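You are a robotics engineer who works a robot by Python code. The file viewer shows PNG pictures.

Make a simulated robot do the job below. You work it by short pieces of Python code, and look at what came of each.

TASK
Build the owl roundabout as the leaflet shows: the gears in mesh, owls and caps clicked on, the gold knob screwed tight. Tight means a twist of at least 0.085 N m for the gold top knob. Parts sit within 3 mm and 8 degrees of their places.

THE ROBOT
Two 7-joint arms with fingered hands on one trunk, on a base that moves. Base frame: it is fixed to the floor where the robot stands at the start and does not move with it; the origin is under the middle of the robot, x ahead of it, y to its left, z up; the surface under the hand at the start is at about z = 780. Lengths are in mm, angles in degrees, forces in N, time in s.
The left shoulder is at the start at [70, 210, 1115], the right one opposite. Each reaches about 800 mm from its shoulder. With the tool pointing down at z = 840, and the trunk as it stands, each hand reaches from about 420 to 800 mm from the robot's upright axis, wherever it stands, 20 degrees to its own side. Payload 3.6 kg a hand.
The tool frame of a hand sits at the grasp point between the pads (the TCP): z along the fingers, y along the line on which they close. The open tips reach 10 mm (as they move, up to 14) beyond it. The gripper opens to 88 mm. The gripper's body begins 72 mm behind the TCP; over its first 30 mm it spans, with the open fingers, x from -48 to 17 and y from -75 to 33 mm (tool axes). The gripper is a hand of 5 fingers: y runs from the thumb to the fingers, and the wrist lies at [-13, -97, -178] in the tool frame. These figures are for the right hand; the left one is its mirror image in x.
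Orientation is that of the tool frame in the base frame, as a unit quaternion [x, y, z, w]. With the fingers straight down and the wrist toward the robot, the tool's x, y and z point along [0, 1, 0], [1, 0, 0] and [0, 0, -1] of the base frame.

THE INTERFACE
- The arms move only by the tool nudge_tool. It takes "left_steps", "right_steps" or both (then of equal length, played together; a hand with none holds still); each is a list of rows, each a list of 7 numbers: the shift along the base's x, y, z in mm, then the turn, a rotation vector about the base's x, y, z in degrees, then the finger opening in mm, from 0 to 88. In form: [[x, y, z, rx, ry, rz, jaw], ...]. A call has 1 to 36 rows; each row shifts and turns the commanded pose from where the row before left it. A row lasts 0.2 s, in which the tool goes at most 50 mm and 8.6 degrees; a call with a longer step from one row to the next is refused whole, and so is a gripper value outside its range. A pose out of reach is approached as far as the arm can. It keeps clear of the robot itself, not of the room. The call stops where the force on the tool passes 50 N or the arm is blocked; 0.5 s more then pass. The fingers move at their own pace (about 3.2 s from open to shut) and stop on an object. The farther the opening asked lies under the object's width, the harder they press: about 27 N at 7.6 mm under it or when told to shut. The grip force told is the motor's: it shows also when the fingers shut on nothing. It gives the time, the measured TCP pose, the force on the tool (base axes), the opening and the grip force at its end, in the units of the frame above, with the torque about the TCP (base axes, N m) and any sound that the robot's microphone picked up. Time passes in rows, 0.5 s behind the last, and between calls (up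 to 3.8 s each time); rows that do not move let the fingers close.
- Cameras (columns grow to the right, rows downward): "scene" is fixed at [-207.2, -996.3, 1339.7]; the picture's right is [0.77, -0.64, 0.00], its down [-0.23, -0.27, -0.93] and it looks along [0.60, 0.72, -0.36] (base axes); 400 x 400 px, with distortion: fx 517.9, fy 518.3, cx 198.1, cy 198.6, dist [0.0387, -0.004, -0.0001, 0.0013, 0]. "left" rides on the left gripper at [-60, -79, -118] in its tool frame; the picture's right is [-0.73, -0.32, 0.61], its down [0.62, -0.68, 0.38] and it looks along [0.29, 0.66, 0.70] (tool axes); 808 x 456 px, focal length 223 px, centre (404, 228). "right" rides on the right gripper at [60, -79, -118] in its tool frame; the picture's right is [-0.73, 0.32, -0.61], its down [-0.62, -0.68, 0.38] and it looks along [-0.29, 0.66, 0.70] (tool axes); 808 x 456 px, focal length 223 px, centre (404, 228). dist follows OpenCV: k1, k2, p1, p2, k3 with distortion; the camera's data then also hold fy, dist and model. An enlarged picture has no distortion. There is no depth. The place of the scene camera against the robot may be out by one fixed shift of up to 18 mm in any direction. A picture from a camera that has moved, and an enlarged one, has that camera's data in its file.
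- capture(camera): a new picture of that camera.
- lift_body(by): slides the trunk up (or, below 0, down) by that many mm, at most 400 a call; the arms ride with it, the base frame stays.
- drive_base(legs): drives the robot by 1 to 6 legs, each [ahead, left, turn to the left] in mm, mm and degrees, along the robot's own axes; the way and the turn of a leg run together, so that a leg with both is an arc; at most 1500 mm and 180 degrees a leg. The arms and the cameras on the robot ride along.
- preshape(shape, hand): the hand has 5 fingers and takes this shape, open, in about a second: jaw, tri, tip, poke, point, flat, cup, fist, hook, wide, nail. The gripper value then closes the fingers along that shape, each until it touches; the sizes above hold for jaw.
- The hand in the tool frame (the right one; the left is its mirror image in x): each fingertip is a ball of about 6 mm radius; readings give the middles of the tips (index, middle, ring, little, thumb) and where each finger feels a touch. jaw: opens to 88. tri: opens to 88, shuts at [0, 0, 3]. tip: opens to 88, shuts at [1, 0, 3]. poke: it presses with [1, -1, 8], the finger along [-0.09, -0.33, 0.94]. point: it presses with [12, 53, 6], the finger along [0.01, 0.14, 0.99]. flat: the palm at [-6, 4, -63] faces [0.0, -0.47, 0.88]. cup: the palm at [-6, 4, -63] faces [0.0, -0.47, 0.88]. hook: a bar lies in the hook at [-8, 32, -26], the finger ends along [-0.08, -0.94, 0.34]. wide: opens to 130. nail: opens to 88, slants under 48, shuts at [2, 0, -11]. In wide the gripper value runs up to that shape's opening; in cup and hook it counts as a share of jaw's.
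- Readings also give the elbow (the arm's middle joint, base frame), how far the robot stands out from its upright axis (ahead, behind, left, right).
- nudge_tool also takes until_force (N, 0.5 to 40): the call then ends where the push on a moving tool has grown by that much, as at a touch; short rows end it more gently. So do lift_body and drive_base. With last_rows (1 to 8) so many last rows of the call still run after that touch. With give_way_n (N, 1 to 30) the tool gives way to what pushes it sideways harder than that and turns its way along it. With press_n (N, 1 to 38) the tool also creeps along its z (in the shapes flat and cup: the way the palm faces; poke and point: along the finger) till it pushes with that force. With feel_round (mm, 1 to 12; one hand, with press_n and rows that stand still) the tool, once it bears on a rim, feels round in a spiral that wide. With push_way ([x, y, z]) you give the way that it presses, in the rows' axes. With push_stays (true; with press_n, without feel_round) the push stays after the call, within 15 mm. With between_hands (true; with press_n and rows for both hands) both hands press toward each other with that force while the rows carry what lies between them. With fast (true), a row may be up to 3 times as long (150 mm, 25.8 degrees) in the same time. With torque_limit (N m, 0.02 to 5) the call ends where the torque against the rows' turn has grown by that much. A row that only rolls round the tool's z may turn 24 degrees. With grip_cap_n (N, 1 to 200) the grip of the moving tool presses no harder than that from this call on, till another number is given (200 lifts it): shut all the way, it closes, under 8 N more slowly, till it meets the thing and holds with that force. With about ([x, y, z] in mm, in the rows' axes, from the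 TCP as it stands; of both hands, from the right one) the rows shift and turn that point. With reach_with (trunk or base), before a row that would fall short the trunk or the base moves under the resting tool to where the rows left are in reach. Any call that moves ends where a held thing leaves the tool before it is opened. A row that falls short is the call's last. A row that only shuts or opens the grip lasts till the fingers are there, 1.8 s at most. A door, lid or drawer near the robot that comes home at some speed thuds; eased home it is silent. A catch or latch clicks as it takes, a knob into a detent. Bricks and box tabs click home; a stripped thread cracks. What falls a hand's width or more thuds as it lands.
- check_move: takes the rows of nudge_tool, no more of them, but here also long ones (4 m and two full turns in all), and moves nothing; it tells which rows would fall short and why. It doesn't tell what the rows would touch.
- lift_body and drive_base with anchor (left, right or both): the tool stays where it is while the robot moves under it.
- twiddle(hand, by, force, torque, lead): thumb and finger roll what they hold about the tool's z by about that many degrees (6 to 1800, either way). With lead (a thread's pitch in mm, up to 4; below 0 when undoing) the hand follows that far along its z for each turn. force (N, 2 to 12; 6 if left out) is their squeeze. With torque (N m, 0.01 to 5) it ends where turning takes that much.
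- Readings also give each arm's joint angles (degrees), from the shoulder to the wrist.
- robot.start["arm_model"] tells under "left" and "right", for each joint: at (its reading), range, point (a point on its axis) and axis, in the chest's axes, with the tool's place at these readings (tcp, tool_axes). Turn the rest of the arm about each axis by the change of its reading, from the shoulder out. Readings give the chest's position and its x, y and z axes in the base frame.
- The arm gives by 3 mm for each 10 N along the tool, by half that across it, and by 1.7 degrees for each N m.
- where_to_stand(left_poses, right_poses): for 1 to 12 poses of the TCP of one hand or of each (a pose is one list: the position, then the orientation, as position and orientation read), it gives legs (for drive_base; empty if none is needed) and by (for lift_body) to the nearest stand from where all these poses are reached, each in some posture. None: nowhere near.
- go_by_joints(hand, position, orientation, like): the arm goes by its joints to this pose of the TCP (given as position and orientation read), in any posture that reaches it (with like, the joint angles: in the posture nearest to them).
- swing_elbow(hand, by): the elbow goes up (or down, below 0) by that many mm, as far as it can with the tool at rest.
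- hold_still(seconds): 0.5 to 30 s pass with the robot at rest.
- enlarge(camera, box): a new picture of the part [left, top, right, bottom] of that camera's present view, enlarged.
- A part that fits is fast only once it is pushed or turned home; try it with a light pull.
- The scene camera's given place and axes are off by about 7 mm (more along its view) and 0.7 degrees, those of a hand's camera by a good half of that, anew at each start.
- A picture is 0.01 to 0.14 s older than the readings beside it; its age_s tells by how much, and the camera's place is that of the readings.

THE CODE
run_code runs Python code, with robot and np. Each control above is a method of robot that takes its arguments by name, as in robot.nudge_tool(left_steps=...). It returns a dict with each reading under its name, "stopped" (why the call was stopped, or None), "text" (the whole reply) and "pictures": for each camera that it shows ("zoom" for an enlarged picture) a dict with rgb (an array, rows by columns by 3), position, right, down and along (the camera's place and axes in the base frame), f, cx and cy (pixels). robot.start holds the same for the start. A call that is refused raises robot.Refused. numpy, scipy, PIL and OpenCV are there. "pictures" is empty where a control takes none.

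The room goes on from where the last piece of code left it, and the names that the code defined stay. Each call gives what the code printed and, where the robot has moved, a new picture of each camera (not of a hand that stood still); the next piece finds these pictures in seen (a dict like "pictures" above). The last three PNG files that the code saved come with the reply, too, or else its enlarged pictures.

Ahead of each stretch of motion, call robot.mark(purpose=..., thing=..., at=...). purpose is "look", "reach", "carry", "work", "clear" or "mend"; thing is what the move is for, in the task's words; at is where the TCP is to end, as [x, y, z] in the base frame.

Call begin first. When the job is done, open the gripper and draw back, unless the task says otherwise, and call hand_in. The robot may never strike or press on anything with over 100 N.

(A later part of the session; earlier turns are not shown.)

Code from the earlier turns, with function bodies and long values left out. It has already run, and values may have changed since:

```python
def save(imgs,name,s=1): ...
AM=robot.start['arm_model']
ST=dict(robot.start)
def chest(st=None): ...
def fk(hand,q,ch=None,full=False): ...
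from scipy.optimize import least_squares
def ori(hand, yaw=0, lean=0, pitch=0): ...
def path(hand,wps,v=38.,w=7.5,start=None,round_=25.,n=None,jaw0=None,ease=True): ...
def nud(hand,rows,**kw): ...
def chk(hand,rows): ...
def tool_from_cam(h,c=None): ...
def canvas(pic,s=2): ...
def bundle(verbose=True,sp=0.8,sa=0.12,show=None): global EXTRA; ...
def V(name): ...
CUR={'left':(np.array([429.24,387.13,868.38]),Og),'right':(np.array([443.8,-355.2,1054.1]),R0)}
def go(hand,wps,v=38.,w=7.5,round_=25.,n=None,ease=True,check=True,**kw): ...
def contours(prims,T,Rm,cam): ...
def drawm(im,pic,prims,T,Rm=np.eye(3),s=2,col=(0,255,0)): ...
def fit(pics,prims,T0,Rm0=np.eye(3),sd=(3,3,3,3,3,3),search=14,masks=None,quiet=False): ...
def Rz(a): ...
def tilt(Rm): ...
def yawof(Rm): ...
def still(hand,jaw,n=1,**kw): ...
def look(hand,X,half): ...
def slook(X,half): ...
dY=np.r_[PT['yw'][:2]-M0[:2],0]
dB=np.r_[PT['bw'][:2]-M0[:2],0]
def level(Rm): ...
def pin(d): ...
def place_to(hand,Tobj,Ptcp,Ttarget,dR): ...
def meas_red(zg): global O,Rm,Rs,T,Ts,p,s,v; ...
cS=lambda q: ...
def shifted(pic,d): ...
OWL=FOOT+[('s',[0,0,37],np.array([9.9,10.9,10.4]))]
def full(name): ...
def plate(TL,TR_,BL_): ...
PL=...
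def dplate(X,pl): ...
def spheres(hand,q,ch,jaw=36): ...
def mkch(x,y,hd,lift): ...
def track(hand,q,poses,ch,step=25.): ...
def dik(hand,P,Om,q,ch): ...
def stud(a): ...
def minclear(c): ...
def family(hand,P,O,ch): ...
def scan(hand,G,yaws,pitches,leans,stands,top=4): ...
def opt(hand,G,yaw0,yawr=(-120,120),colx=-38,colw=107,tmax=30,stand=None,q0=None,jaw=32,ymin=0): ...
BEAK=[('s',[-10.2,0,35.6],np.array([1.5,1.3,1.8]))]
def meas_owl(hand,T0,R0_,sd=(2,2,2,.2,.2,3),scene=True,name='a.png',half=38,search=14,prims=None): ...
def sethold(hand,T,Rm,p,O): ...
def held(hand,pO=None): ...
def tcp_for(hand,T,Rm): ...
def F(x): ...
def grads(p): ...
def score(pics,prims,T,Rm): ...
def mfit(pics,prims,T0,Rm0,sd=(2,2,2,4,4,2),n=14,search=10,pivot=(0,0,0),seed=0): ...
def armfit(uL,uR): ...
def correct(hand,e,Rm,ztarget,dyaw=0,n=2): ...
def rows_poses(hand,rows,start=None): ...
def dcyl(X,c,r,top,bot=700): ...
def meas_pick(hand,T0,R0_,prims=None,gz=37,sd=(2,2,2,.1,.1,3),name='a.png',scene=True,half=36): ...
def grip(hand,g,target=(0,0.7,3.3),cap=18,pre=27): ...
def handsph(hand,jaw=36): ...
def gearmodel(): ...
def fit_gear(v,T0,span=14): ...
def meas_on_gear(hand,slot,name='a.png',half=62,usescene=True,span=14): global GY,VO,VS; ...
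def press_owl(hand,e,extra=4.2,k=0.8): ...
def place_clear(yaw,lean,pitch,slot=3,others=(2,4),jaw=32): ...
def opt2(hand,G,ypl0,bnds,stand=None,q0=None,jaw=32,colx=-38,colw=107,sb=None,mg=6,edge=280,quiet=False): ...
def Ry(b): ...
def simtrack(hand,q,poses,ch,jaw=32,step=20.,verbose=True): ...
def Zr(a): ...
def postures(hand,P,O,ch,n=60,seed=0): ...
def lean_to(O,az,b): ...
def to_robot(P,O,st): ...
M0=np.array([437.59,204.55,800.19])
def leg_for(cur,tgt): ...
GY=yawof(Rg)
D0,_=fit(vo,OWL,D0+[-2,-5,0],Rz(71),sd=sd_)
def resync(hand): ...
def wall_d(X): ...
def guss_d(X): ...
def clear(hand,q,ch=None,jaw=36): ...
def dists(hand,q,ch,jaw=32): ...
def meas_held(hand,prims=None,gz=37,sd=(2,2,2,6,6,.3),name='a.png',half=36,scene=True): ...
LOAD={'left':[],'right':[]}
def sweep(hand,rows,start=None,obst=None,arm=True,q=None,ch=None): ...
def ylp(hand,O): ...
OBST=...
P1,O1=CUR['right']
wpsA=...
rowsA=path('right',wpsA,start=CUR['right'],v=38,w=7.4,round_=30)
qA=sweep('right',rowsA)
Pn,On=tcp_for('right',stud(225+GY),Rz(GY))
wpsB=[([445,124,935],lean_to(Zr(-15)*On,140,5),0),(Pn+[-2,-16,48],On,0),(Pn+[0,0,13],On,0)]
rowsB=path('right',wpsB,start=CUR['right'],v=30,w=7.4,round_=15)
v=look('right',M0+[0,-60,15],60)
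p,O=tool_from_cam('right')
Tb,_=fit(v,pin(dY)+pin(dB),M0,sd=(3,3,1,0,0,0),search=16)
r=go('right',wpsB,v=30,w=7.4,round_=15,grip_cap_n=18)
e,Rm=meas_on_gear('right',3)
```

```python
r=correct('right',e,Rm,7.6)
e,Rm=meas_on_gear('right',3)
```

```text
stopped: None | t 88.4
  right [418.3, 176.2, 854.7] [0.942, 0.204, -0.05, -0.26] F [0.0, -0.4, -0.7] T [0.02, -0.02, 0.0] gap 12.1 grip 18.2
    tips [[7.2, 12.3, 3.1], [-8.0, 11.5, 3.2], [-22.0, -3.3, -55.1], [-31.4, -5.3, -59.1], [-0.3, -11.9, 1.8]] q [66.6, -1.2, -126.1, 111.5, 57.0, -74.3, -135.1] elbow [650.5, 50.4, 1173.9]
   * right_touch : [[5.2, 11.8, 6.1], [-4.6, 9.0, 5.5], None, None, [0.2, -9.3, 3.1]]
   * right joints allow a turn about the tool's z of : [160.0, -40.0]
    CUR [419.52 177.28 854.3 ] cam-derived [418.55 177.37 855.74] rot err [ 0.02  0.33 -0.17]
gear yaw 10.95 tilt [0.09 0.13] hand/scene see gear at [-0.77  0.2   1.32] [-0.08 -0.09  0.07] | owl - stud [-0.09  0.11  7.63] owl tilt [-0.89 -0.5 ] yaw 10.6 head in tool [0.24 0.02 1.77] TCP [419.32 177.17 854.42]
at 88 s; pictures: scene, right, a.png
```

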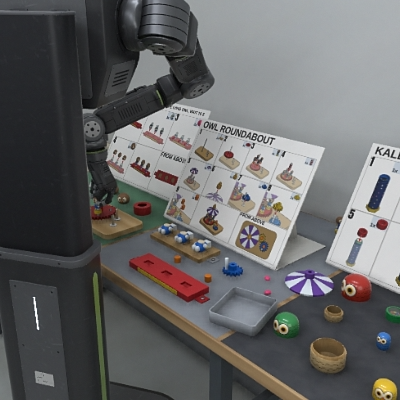

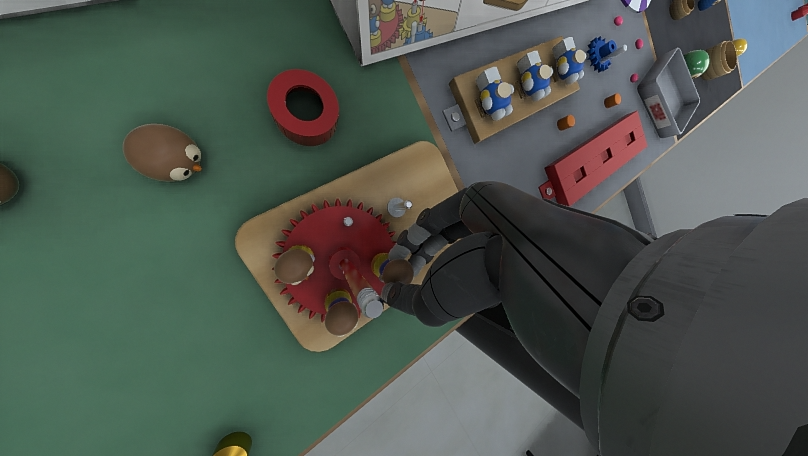

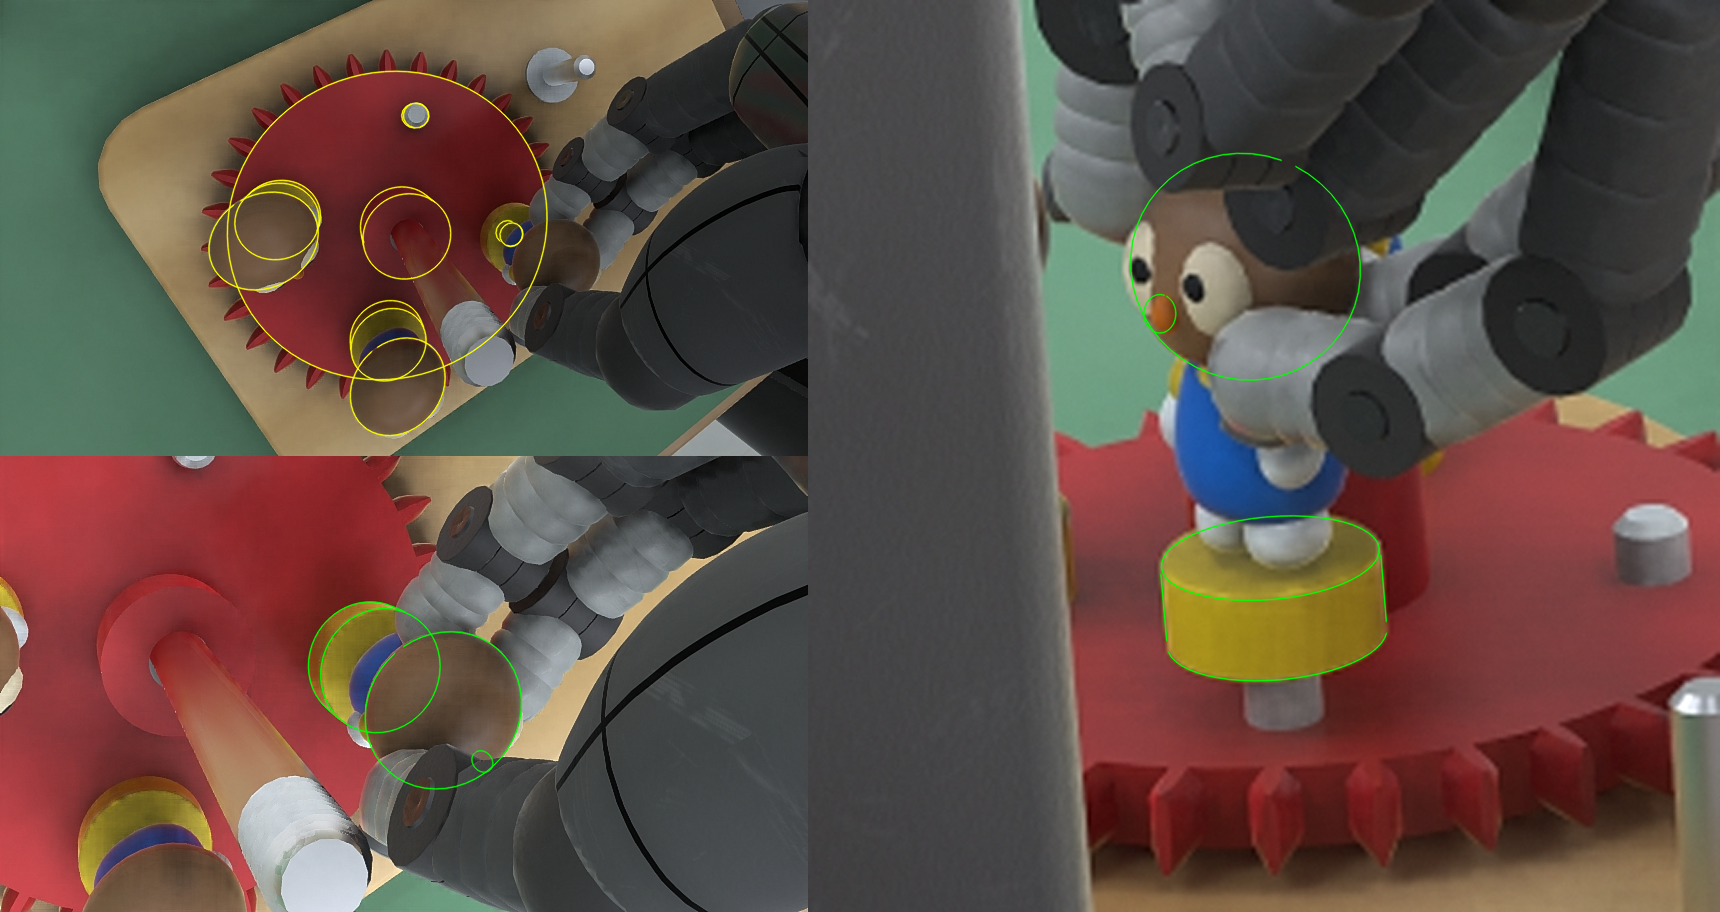

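```python
r=press_owl('right',e,extra=4.6)
e,Rm=meas_on_gear('right',3)
```

```text
stopped: None | t 91.0
  right [419.0, 175.2, 845.7] [0.943, 0.203, -0.05, -0.259] F [-1.1, -4.0, 8.3] T [-0.03, 0.02, 0.01] gap 12.6 grip 18.0
    tips [[7.2, 12.3, 3.1], [-8.0, 11.5, 3.2], [-22.0, -3.3, -55.1], [-31.4, -5.3, -59.1], [-0.4, -14.8, 2.6]] q [65.7, -1.4, -126.8, 109.8, 56.5, -73.3, -135.7] elbow [647.4, 49.4, 1172.7]
   * right_touch : [[4.7, 11.3, 7.1], [-5.1, 8.4, 6.8], None, None, [-0.1, -11.6, 3.2]]
   * right joints allow a turn about the tool's z of : [320.0, -40.0]
   * heard : snap
gear yaw 11.32 tilt [-1.22 -1.42] hand/scene see gear at [0.84 0.7  1.55] [0.05 0.12 0.33] | owl - stud [-0.13 -0.12 -0.04] owl tilt [-0.99 -0.38] yaw 10.7 head in tool [ 0.13 -1.03  1.28] TCP [419.59 176.16 844.69]
at 91 s; pictures: scene, right, a.png
```

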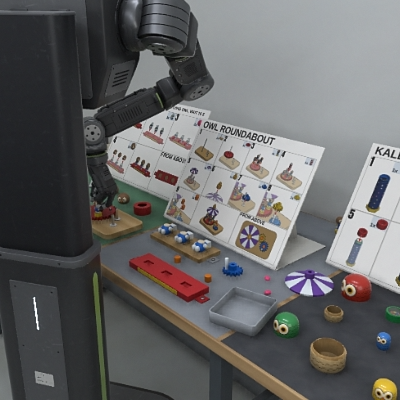

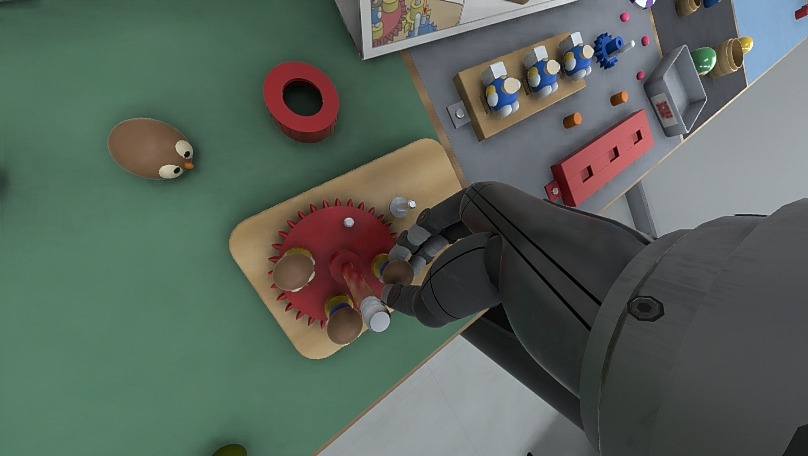

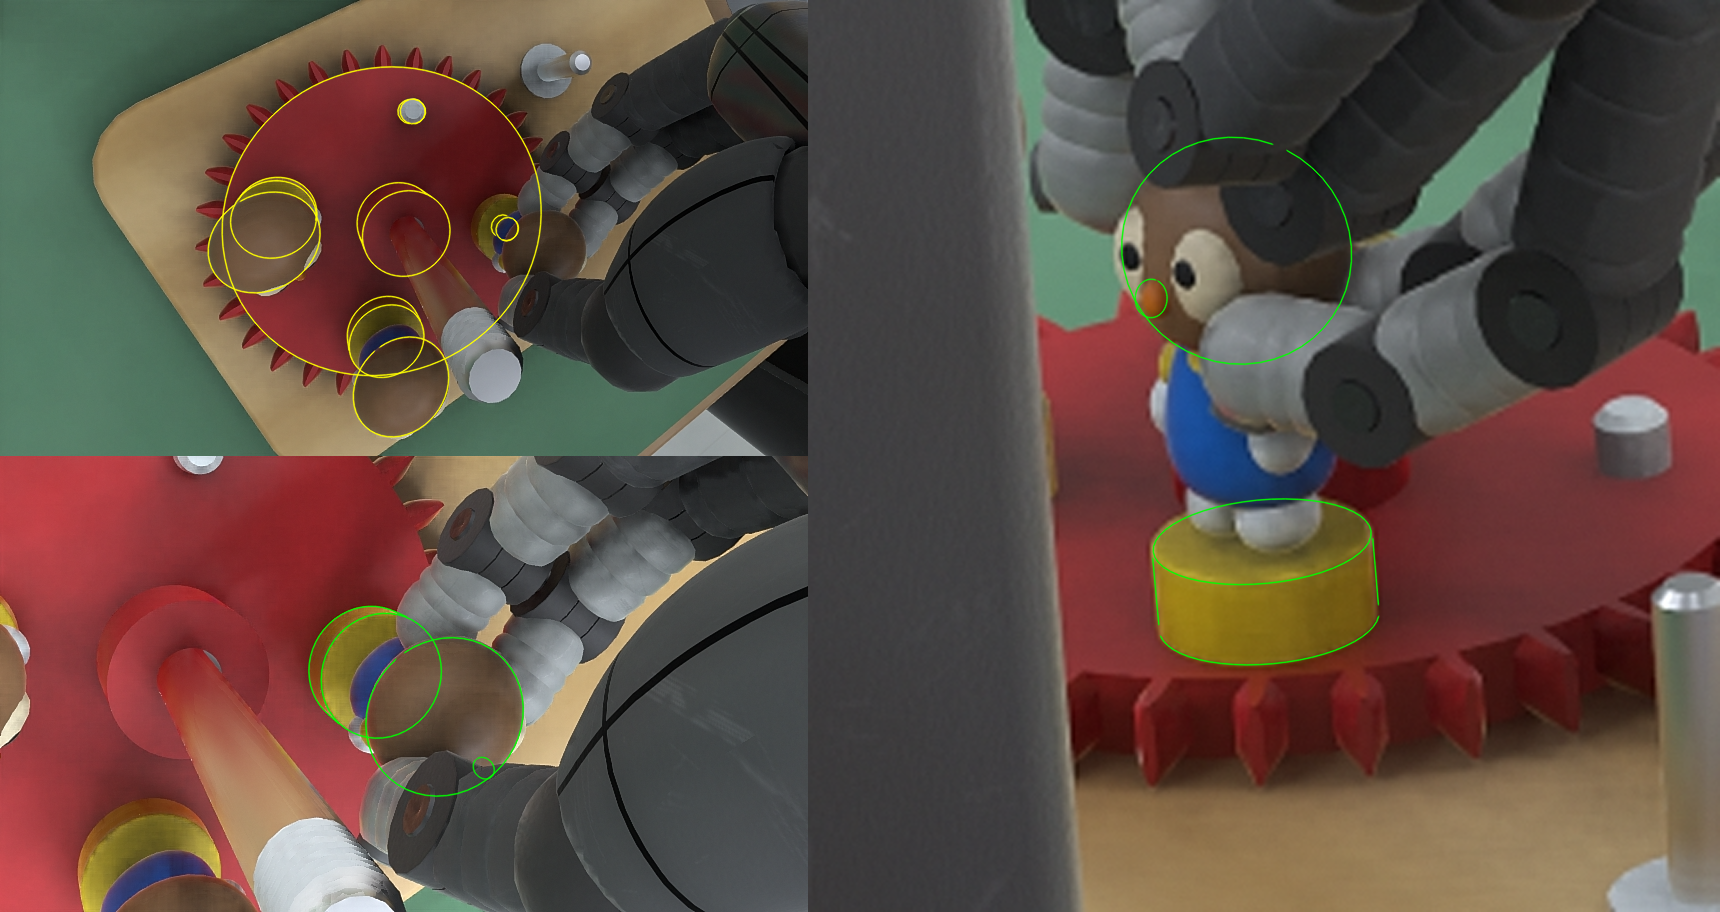

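```python
r=nud('right',[[0,0,3,0,0,0,0],[0,0,2.3,0,0,0,0],[0,0,1.4,0,0,0,0]])
e,Rm=meas_on_gear('right',3)
PLACED=[1,2,3]
qn=np.array([64.3,69.6,-117.8,67.3,120.0,-34.7,-94.5])
for yw in(92,100,108):
    for le,pi in((-5,-30),(-7,-30),(-5,-35),(-7,-35)):
        O_=ori('right',yw,le,pi); P_=D0+[0,0,37]-O_.apply([0,0.7,3]); q=simtrack('right',qn,[(P_,O_)],chest(),verbose=False)[0]
        print(yw,le,pi,{k:v_ for k,v_ in clear('right',q,jaw=34).items() if v_[0]<45},place_clear(yw-71+GY,le+2,pi-2,slot=4,others=(1,3),jaw=28))
```

```text
stopped: None | t 92.0
  right [418.7, 178.3, 849.2] [0.943, 0.203, -0.051, -0.259] F [-1.3, -1.4, -1.1] T [-0.04, 0.05, 0.0] gap 12.3 grip 18.1
    tips [[7.2, 12.3, 3.1], [-6.7, 10.9, 2.7], [-22.0, -3.3, -55.1], [-31.4, -5.3, -59.1], [1.7, -13.8, 2.5]] q [66.1, -1.4, -126.4, 110.3, 57.0, -73.7, -135.7] elbow [648.2, 50.1, 1173.6]
   * right_touch : [[4.8, 10.9, 6.2], [-4.0, 7.7, 6.1], None, None, [0.4, -9.9, 3.0]]
   * right joints allow a turn about the tool's z of : [320.0, -40.0]
gear yaw 10.85 tilt [0.74 1.85] hand/scene see gear at [0.26 0.08 2.53] [0.3  0.47 0.63] | owl - stud [-0.06 -0.09  0.17] owl tilt [0.56 2.31] yaw 10.59 head in tool [ 1.43 -1.07  1.7 ] TCP [419.63 177.77 847.3 ]
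92 -5 -30 {'owlleaf': (39, 'fore'), 'kal': (28, 'j6'), 'wall': (8, 'hand')}   6( 9)/13
92 -7 -30 {'owlleaf': (35, 'fore'), 'kal': (26, 'j6'), 'wall': (10, 'hand')}   4( 9)/13
92 -5 -35 {'owlleaf': (40, 'fore'), 'wall': (7, 'j6')}  11( 9)/14
92 -7 -35 {'owlleaf': (37, 'fore'), 'kal': (44, 'j6'), 'wall': (10, 'hand')}   9( 9)/14
100 -5 -30 {'owlleaf': (38, 'fore'), 'kal': (27, 'j6'), 'wall': (10, 'l6')}   5( 9)/13
100 -7 -30 {'owlleaf': (34, 'fore'), 'kal': (24, 'j6'), 'wall': (15, 'l6')}   3( 9)/12
100 -5 -35 {'owlleaf': (38, 'fore'), 'kal': (43, 'cam'), 'wall': (10, 'j6')}   9( 9)/13
100 -7 -35 {'owlleaf': (35, 'fore'), 'kal': (41, 'cam'), 'wall': (16, 'j6')}   7( 9)/13
108 -5 -30 {'owlleaf': (37, 'fore'), 'kal': (20, 'cam'), 'wall': (11, 'j6')}   4( 9)/ 8
108 -7 -30 {'owlleaf': (34, 'fore'), 'kal': (17, 'cam'), 'wall': (16, 'l6')}   2( 9)/ 8
108 -5 -35 {'owlleaf': (36, 'fore'), 'kal': (33, 'cam'), 'wall': (13, 'j6')}   7( 9)/ 9
108 -7 -35 {'owlleaf': (33, 'fore'), 'kal': (30, 'cam'), 'wall': (19, 'j6')}   5( 9)/ 8
at 92 s; pictures: scene, right, a.png
```

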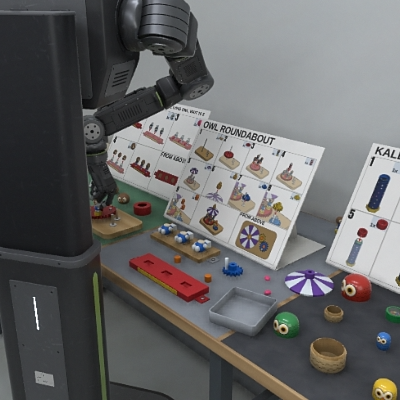

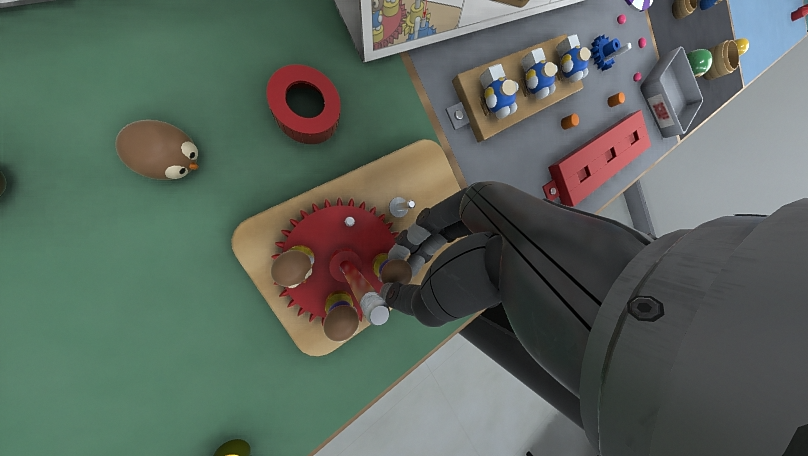

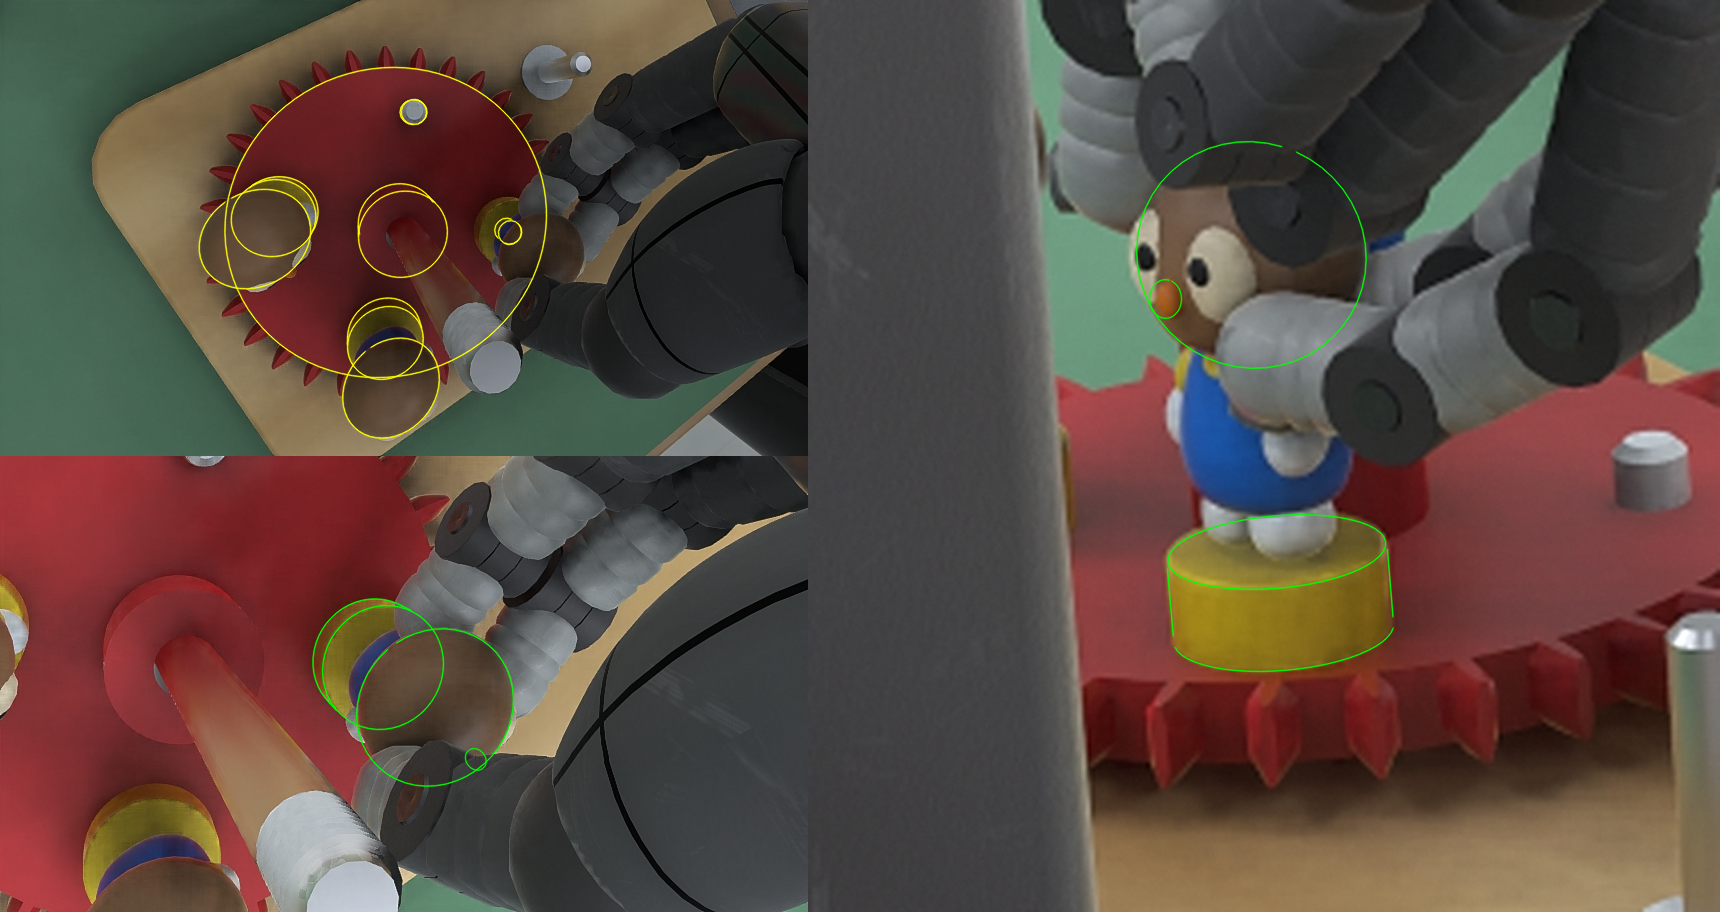

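```python
LOAD['right']=[]; GY=10.9
P1,O1=CUR['right']; P1=P1+[0,0,0.6]
fw=O1.apply([0,1,0])*[1,1,0]; fw/=np.linalg.norm(fw)
st1=(P1-[0,0,1.8],O1); mid=(P1+fw*14+[-2,-8,52],O1)
rows1=[[0,0,-1.8,0,0,0,0],[0,0,0,0,0,0,32]]+path('right',[(P1+fw*4+[0,0,22],None,32),(mid[0],None,32)],start=st1,v=20,round_=10,ease=False,jaw0=32)
OD=ori('right',101,-7,-33); PD=D0+[0,0,37]-OD.apply([0,0.7,3])
wpsR=[([450,122,940],lean_to(Zr(-18)*O1,140,5),35),([590,135,1040],lean_to(Zr(105)*OD,100,18),35),([712,95,1105],lean_to(Zr(65)*OD,70,21),35),([790,-35,1110],lean_to(Zr(30)*OD,35,21),35),([832,-200,1085],lean_to(Zr(4)*OD,0,19),35)]
wpsD=[(PD+[-36,40,205],Ry(-14)*OD,35),(PD+[-16,18,135],Ry(-6)*OD,35),(PD+[-4,3,60],Ry(-1)*OD,35)]
rows2=path('right',wpsR+wpsD,start=mid,v=40,w=7.6,round_=30,jaw0=32); print(len(rows1),len(rows2))
OBST['owl3']=(stud(225+GY)[:2],7,853)
qq=sweep('right',rows1+rows2,start=(P1,O1))
simtrack('right',qq,[(PD,OD)],chest())
for pp,OO,j in rows_poses('right',rows1,(P1,O1))[4::2]:
    H=handsph('right',32); X=pp+OO.apply(H[:,:3]); print(pp.round(),(np.linalg.norm(X-(stud(225+GY)+[0,0,37]),axis=1)-H[:,3]-10.8).min().round(1))
```

```text
5 34
{'mast': (9.5, 9, 2.0), 'owl1': (37.2, 2, 2.0), 'owl2': (7.4, 2, 1.3), 'pinY': (11.6, 3, 2.0), 'pinB': (15.5, 7, 2.0), 'owl3': (-3.6, 2, 1.0), 'owlleaf': (25.0, 'cam', 37.0), 'kal': (42.0, 'j6', 39.0), 'wall': (21.0, 'j6', 39.0)} q end [  67.   80. -110.   76.  101.  -40.  -81.] elbow [ 656. -334. 1275.] ik err 0.2 limit (3, 4, 13.0)
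   [ 883. -280.  820.] q [  57.   70. -110.   61.  115.  -35.  -92.] elb [ 675. -299. 1237.] err 0.0 (16, 'wall:j6')
[420. 178. 846.] 3.3
[420. 178. 846.] 3.3
[421. 176. 859.] 3.4
[421. 172. 871.] 9.7
[422. 167. 883.] 20.1
[423. 160. 894.] 32.2
at 92 s; pictures: none, as the robot has not moved
```

```python
robot.mark(purpose='clear',thing='owl',at=F(mid[0]))
r=nud('right',rows1); assert not r['stopped']
robot.mark(purpose='reach',thing='owl',at=F(PD))
CUR['right']=mid
r=go('right',wpsR+wpsD,v=40,w=7.6,round_=30); print(clear('right',r['right_joint angles']))
v=look('right',D0+[0,0,20],40); p,O=tool_from_cam('right')
Td,_=mfit(v,OWL,D0,Rz(71),sd=(2,2,2,0,0,0),n=5,search=20); print(Td-D0,p+D0-Td)
im=canvas(v,1); drawm(im,v,OWL+BEAK,Td,Rz(71),s=1); save(im,'b.png')
simtrack('right',r['right_joint angles'],[(PD,OD)],chest()); print(clear('right',simtrack('right',r['right_joint angles'],[(PD,OD)],chest(),verbose=False)[0]))
```

```text
stopped: None | t 94.4
  right [422.7, 157.2, 902.3] [0.943, 0.203, -0.051, -0.259] F [0.1, 0.5, -0.9] T [0.05, 0.02, 0.01] gap 32.9 grip 0.1
    tips [[7.7, 21.6, 2.7], [-7.1, 22.3, 2.9], [-20.8, -5.3, -46.5], [-29.9, -6.6, -52.3], [0.0, -23.3, 3.1]] q [74.3, 0.1, -125.3, 122.3, 60.8, -75.4, -129.4] elbow [668.8, 53.4, 1215.7]
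   * right joints allow a turn about the tool's z of : [250.0, -40.0]
stopped: None | t 102.4
  right [880.6, -276.3, 878.6] [-0.106, 0.95, -0.279, 0.095] F [0.8, 0.5, 0.1] T [-0.01, -0.02, -0.01] gap 33.9 grip 0.1
    tips [[7.4, 24.0, 2.7], [-6.4, 23.1, 4.0], [-20.8, -5.3, -46.5], [-29.9, -6.6, -52.3], [0.4, -23.9, 2.4]] q [70.2, 80.6, -113.7, 77.6, 100.1, -39.5, -79.3] elbow [656.2, -338.0, 1276.8]
   * right joints allow a turn about the tool's z of : [20.0, -110.0]
    CUR [ 878.99 -276.91  879.87] cam-derived [ 880.07 -276.76  879.07] rot err [-0.15 -0.19 -0.28]
{'owlleaf': (36, 'cam'), 'kal': (43, 'j6'), 'leftleaf': (374, 'j6'), 'wall': (23, 'j6'), 'wedge': (98, 'hand')}
[-2.31 -0.55  1.19] [ 882.38 -276.21  877.88]
   [ 883. -280.  820.] q [  60.   70. -113.   62.  115.  -34.  -92.] elb [ 678. -301. 1239.] err 0.0 (16, 'wall:j6')
{'owlleaf': (33, 'fore'), 'kal': (34, 'j6'), 'leftleaf': (377, 'j6'), 'wall': (16, 'j6'), 'wedge': (86, 'hand')}
at 102 s; pictures: scene, right, b.png
```

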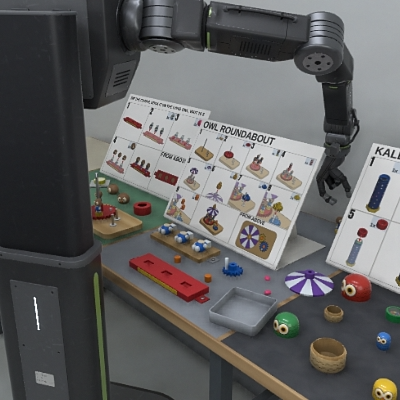

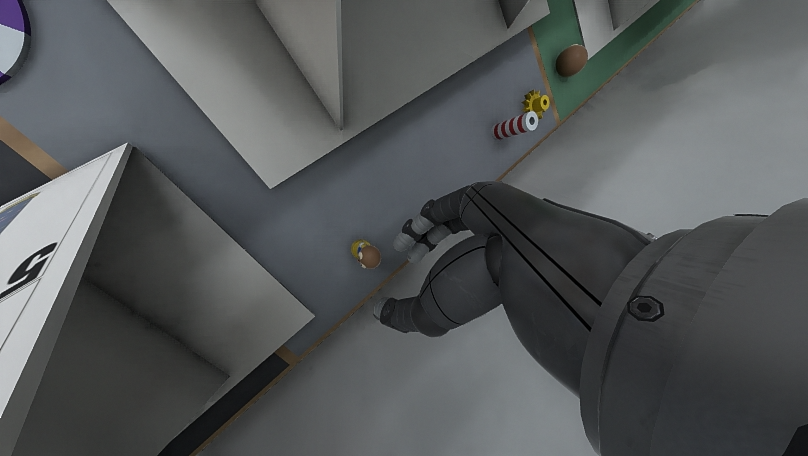

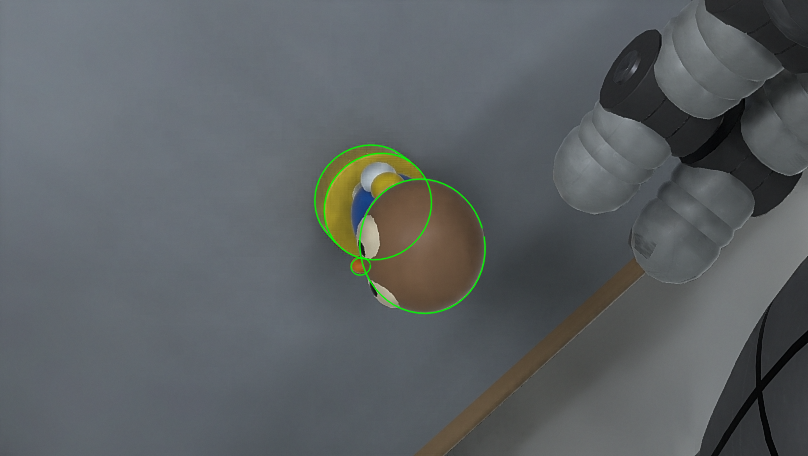

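```python
CUR['right']=(p+D0-Td,CUR['right'][1])
r=go('right',[(PD+[-0.5,3,22],OD,35),(PD+[0,0.7,0],OD,35)],v=14,round_=8); print(clear('right',r['right_joint angles']))
g,Rm=meas_pick('right',D0,Rz(71),sd=(2,2,2,.1,.1,.3))
```

```text
stopped: None | t 104.2
  right [879.3, -279.1, 824.0] [-0.109, 0.951, -0.276, 0.084] F [0.4, -0.2, 0.4] T [0.0, -0.02, 0.04] gap 33.9 grip 0.1
    tips [[7.4, 24.0, 2.7], [-6.4, 23.1, 4.0], [-20.8, -5.3, -46.5], [-29.9, -6.6, -52.3], [0.4, -23.9, 2.4]] q [62.7, 71.6, -116.6, 65.1, 114.6, -33.2, -90.1] elbow [678.1, -306.4, 1245.1]
   * right joints allow a turn about the tool's z of : [20.0, -120.0]
    CUR [ 882.99 -279.21  819.87] cam-derived [ 879.96 -278.45  823.78] rot err [-0.09  0.32 -0.16]
{'owlleaf': (34, 'fore'), 'kal': (32, 'j6'), 'leftleaf': (377, 'j6'), 'wall': (21, 'j6'), 'wedge': (83, 'hand')}
seen at [ 882.1  -279.79  780.55] tilt [-0.26 -0.01] yaw 71.13 grip point in tool [-0.96  1.97  6.3 ]
at 104 s; pictures: scene, right, a.png
```

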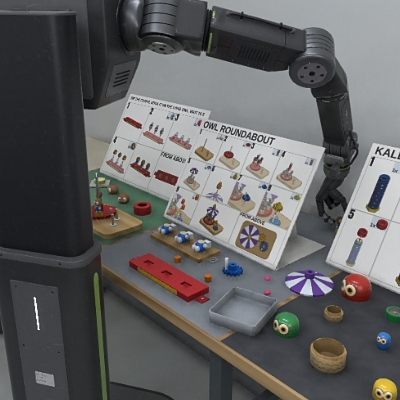

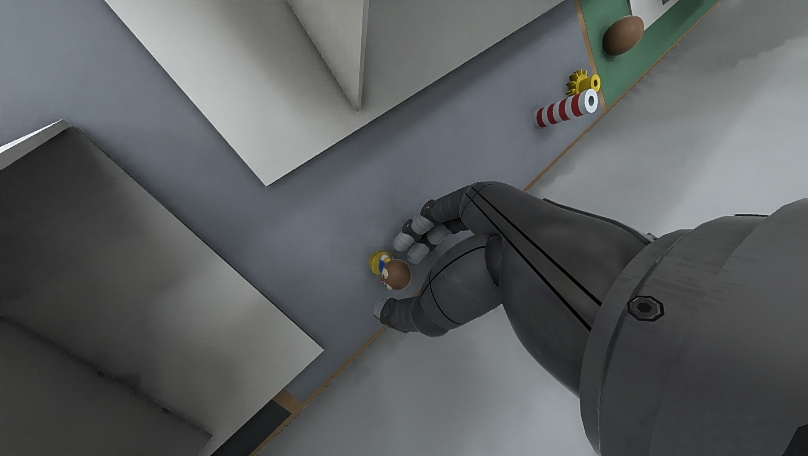

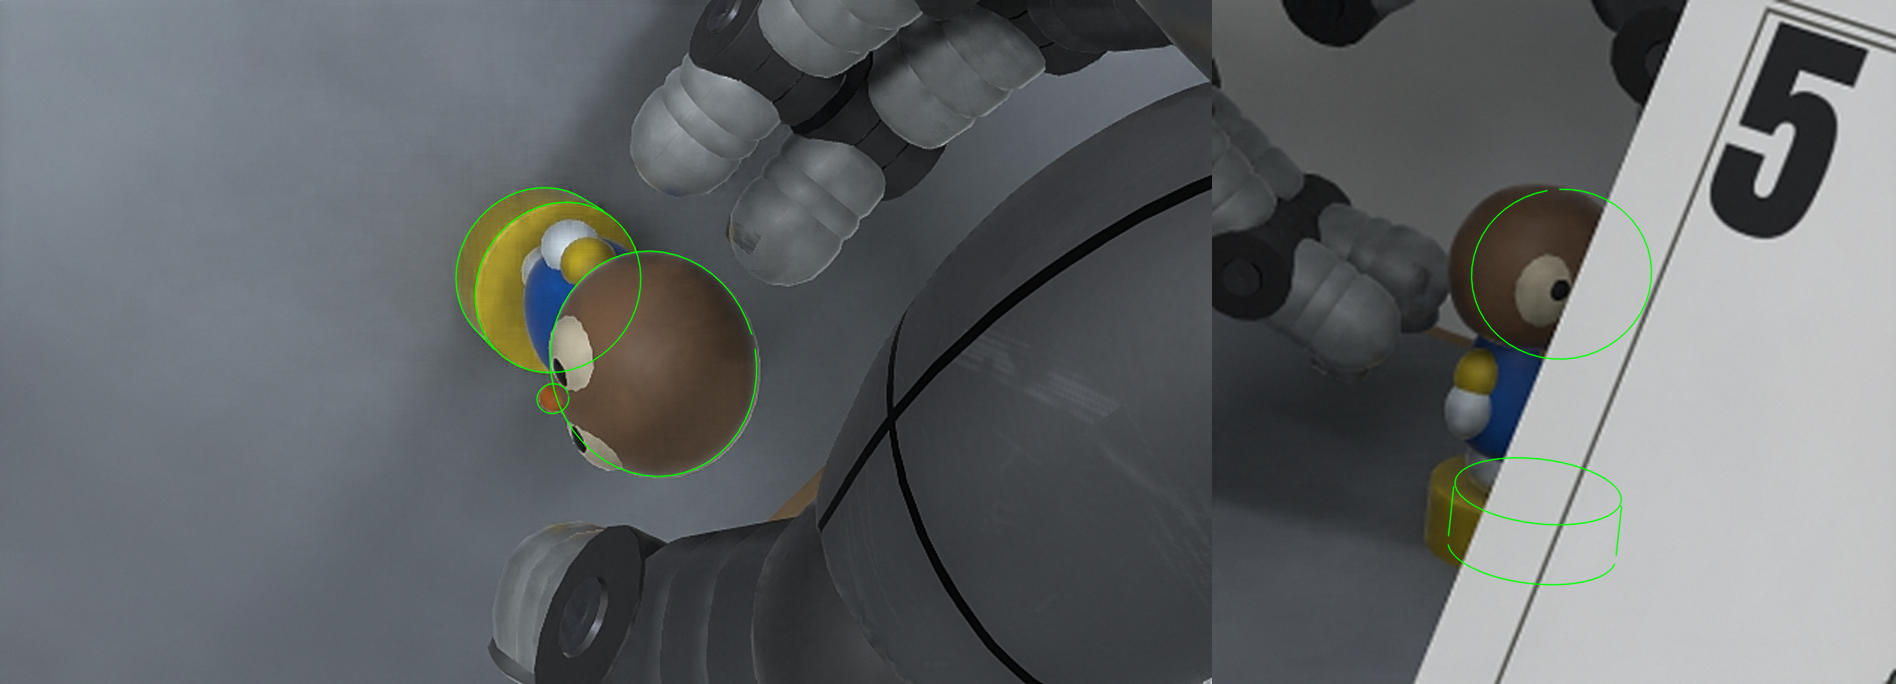

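```python
r=grip('right',np.array([-0.6,1.3,5.5]),target=(0,0.5,2.7),cap=9,pre=28)
g,Rm=meas_pick('right',D0,Rz(71),sd=(2,2,2,5,5,.3))
```

```text
stopped: None | t 106.5
  right [880.7, -280.5, 821.5] [-0.109, 0.951, -0.276, 0.084] F [0.1, -0.4, 0.3] T [0.01, -0.01, 0.0] gap 13.8 grip 6.3
    tips [[6.9, 12.0, 3.0], [-7.2, 12.9, 3.0], [-20.6, -6.0, -52.2], [-30.0, -7.1, -55.6], [1.5, -13.9, 1.7]] q [61.9, 71.0, -116.2, 64.1, 115.7, -33.1, -91.1] elbow [678.7, -303.2, 1241.5]
   * left_mean force : [0.1, 0.05, -0.19]
   * right_mean force : [-0.17, -0.04, 0.11]
   * right_touch : [[4.9, 9.3, 2.7], [-4.9, 8.8, 3.2], None, None, [0.4, -9.5, 2.8]]
   * right joints allow a turn about the tool's z of : [20.0, -110.0]
seen at [ 880.73 -282.2   782.29] tilt [ 0.32 -2.31] yaw 71.03 grip point in tool [-0.28 -1.06  3.48]
at 107 s; pictures: scene, right, a.png
```

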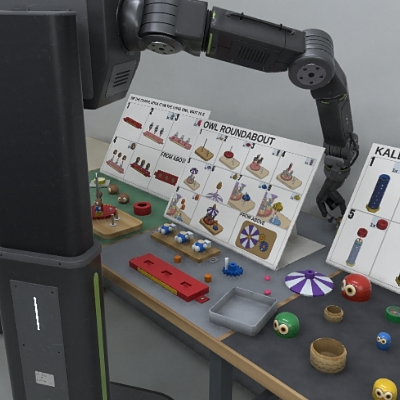

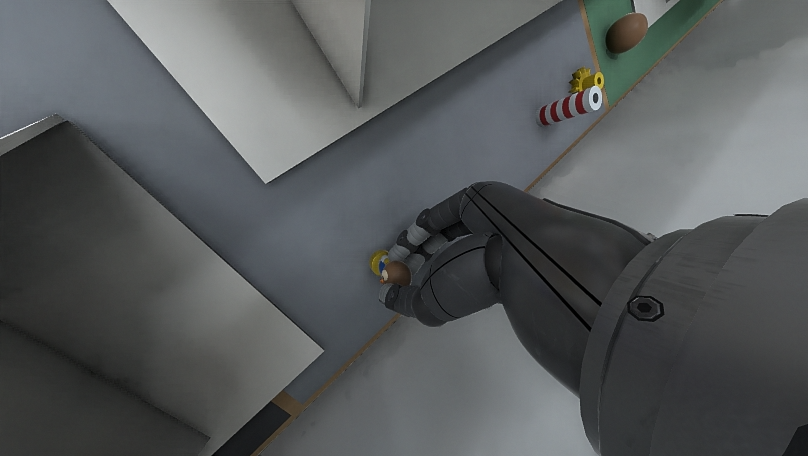

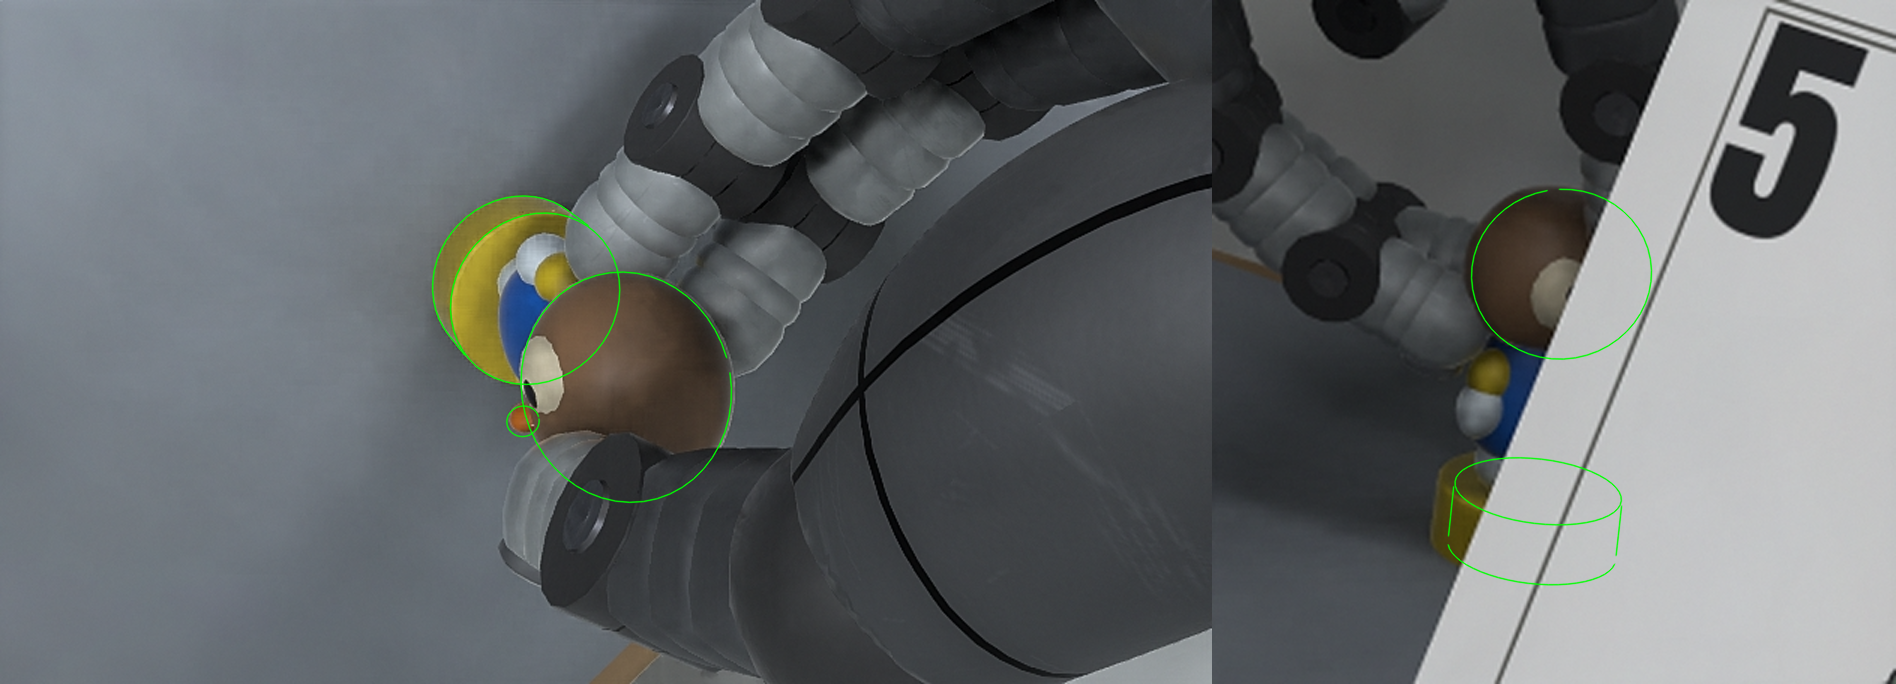

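```python
v2=look('left',M0+[0,0,20],60); Tg,Rg=fit_gear(v2,M0); GY=yawof(Rg); print('gear yaw',GY); im0=canvas(v2,1); drawm(im0,v2,gearmodel(),Tg,Rg,s=1); save(im0,'b.png')
Pn,On=tcp_for('right',stud(315+GY),Rz(GY))
robot.mark(purpose='carry',thing='owl',at=F(Pn))
resync('right')
r=go('right',[(CUR['right'][0]+[-1,2,22],None,0)],v=10,grip_cap_n=16)
T,Rm=meas_held('right',scene=False)
LOAD['right']=[(0,0,4,11),(0,0,20,10)]
for k in(1,2,3): OBST['owl%d'%k]=(stud(45+90*(k-1)+GY)[:2],11,855.6)
Pn,On=tcp_for('right',stud(315+GY),Rz(GY)); print(Pn,ylp('right',On))
P1,O1=CUR['right']
wpsA=[(P1+[-4,5,45],Ry(-1)*O1,0),(P1+[-16,20,120],Ry(-6)*O1,0),(P1+[-36,42,195],Ry(-14)*O1,0),([826,-200,1112],lean_to(Zr(0)*O1,0,20),0),([790,-35,1124],lean_to(Zr(-6)*O1,35,21),0),([712,100,1118],lean_to(Zr(-18)*O1,70,21),0),([600,150,1040],lean_to(Zr(-35)*O1,100,17),0)]
rowsA=path('right',wpsA,start=CUR['right'],v=38,w=7.4,round_=30); qA=sweep('right',rowsA); chk('right',rowsA)
wpsB=[(Pn+[45,-22,95],lean_to(Zr(6)*On,125,6),0),(Pn+[12,-8,42],On,0),(Pn+[0,0,13],On,0)]
rowsB=path('right',wpsB,start=(np.array(wpsA[-1][0],float),wpsA[-1][1]),v=30,w=7.4,round_=15); qB=sweep('right',rowsB,start=(np.array(wpsA[-1][0],float),wpsA[-1][1]),q=qA); print(len(rowsB))
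print(place_clear(*ylp('right',On),slot=4,others=(1,3),jaw=13),place_clear(*ylp('right',On),slot=4,others=(1,3),jaw=30))
rows=path('right',wpsA+wpsB,start=CUR['right'],v=38,w=7.4,round_=24); sweep('right',rows); chk('right',rows)
```

```text
gear yaw 13.58
stopped: None | t 107.9
  right [878.8, -279.8, 841.9] [-0.109, 0.951, -0.276, 0.084] F [0.3, 0.3, -0.2] T [0.0, -0.01, 0.0] gap 13.7 grip 11.3
    tips [[6.9, 12.0, 3.0], [-7.2, 12.9, 3.0], [-21.1, -4.6, -54.2], [-30.6, -5.2, -59.1], [-0.8, -14.6, 2.2]] q [66.0, 74.5, -116.6, 69.3, 110.0, -35.3, -86.5] elbow [674.6, -315.8, 1256.2]
   * right_touch : [[4.9, 9.7, 5.4], [-5.7, 8.9, 1.9], None, None, [-0.2, -10.1, 2.9]]
   * right joints allow a turn about the tool's z of : [20.0, -130.0]
    CUR [ 879.22 -278.81  843.53] cam-derived [ 880.3  -278.23  843.14] rot err [ 0.05 -0.02  0.05]
held: tilt [-0.34 -2.59] change [ 0.25 -0.63  0.06] grip point in tool [-0.29 -1.2   3.  ]
[466.17 190.31 846.91] [ 43.9  -5.8 -35.3]
{'load:owlleaf': (24.4, '', 16.7), 'load:wall': (42.7, '', 0.0), 'owlleaf': (25.0, 'cam', 3.0), 'kal': (33.0, 'j6', 0.0), 'wall': (18.0, 'j6', 0.0)} q end [ 80.  43. -96. 131.  63. -72.  56.] elbow [ 740. -151. 1269.] ik err 0.2 limit (9, 6, 19.3)
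22 rows: every row is in reach
{'mast': (10.1, 9, 10.0), 'owl1': (10.2, 3, 10.0), 'owl2': (42.4, 0, 10.0), 'pinY': (44.3, 2, 10.0), 'owl3': (20.2, 2, 10.0), 'load:mast': (16.7, '', 10.0), 'load:owl1': (22.8, '', 10.0), 'load:owl2': (41.4, '', 10.0), 'load:pinY': (32.6, '', 9.0), 'load:owl3': (22.8, '', 10.0)} q end [  61.    8. -111.  102.   54.  -79.   90.] elbow [ 667.    6. 1156.] ik err 0.2 limit (0, 6, 5.3)
10
  4( 9)/10   4( 9)/12
{'mast': (10.1, 9, 29.0), 'owl1': (10.2, 3, 29.0), 'owl2': (42.4, 0, 29.0), 'pinY': (44.3, 2, 29.0), 'owl3': (20.2, 2, 29.0), 'load:owlleaf': (24.4, '', 17.3), 'load:wall': (42.7, '', 0.0), 'load:mast': (16.7, '', 29.0), 'load:owl1': (22.8, '', 29.0), 'load:owl2': (41.4, '', 29.0), 'load:pinY': (32.5, '', 28.0), 'load:owl3': (22.8, '', 29.0), 'owlleaf': (25.0, 'cam', 3.0), 'kal': (33.0, 'j6', 0.0), 'wall': (18.0, 'j6', 0.0)} q end [  61.    8. -111.  102.   54.  -79.   90.] elbow [ 667.    6. 1155.] ik err 0.2 limit (0, 6, 25.0)
29 rows: every row is in reach
at 108 s; pictures: scene, right, b.png, a.png
```

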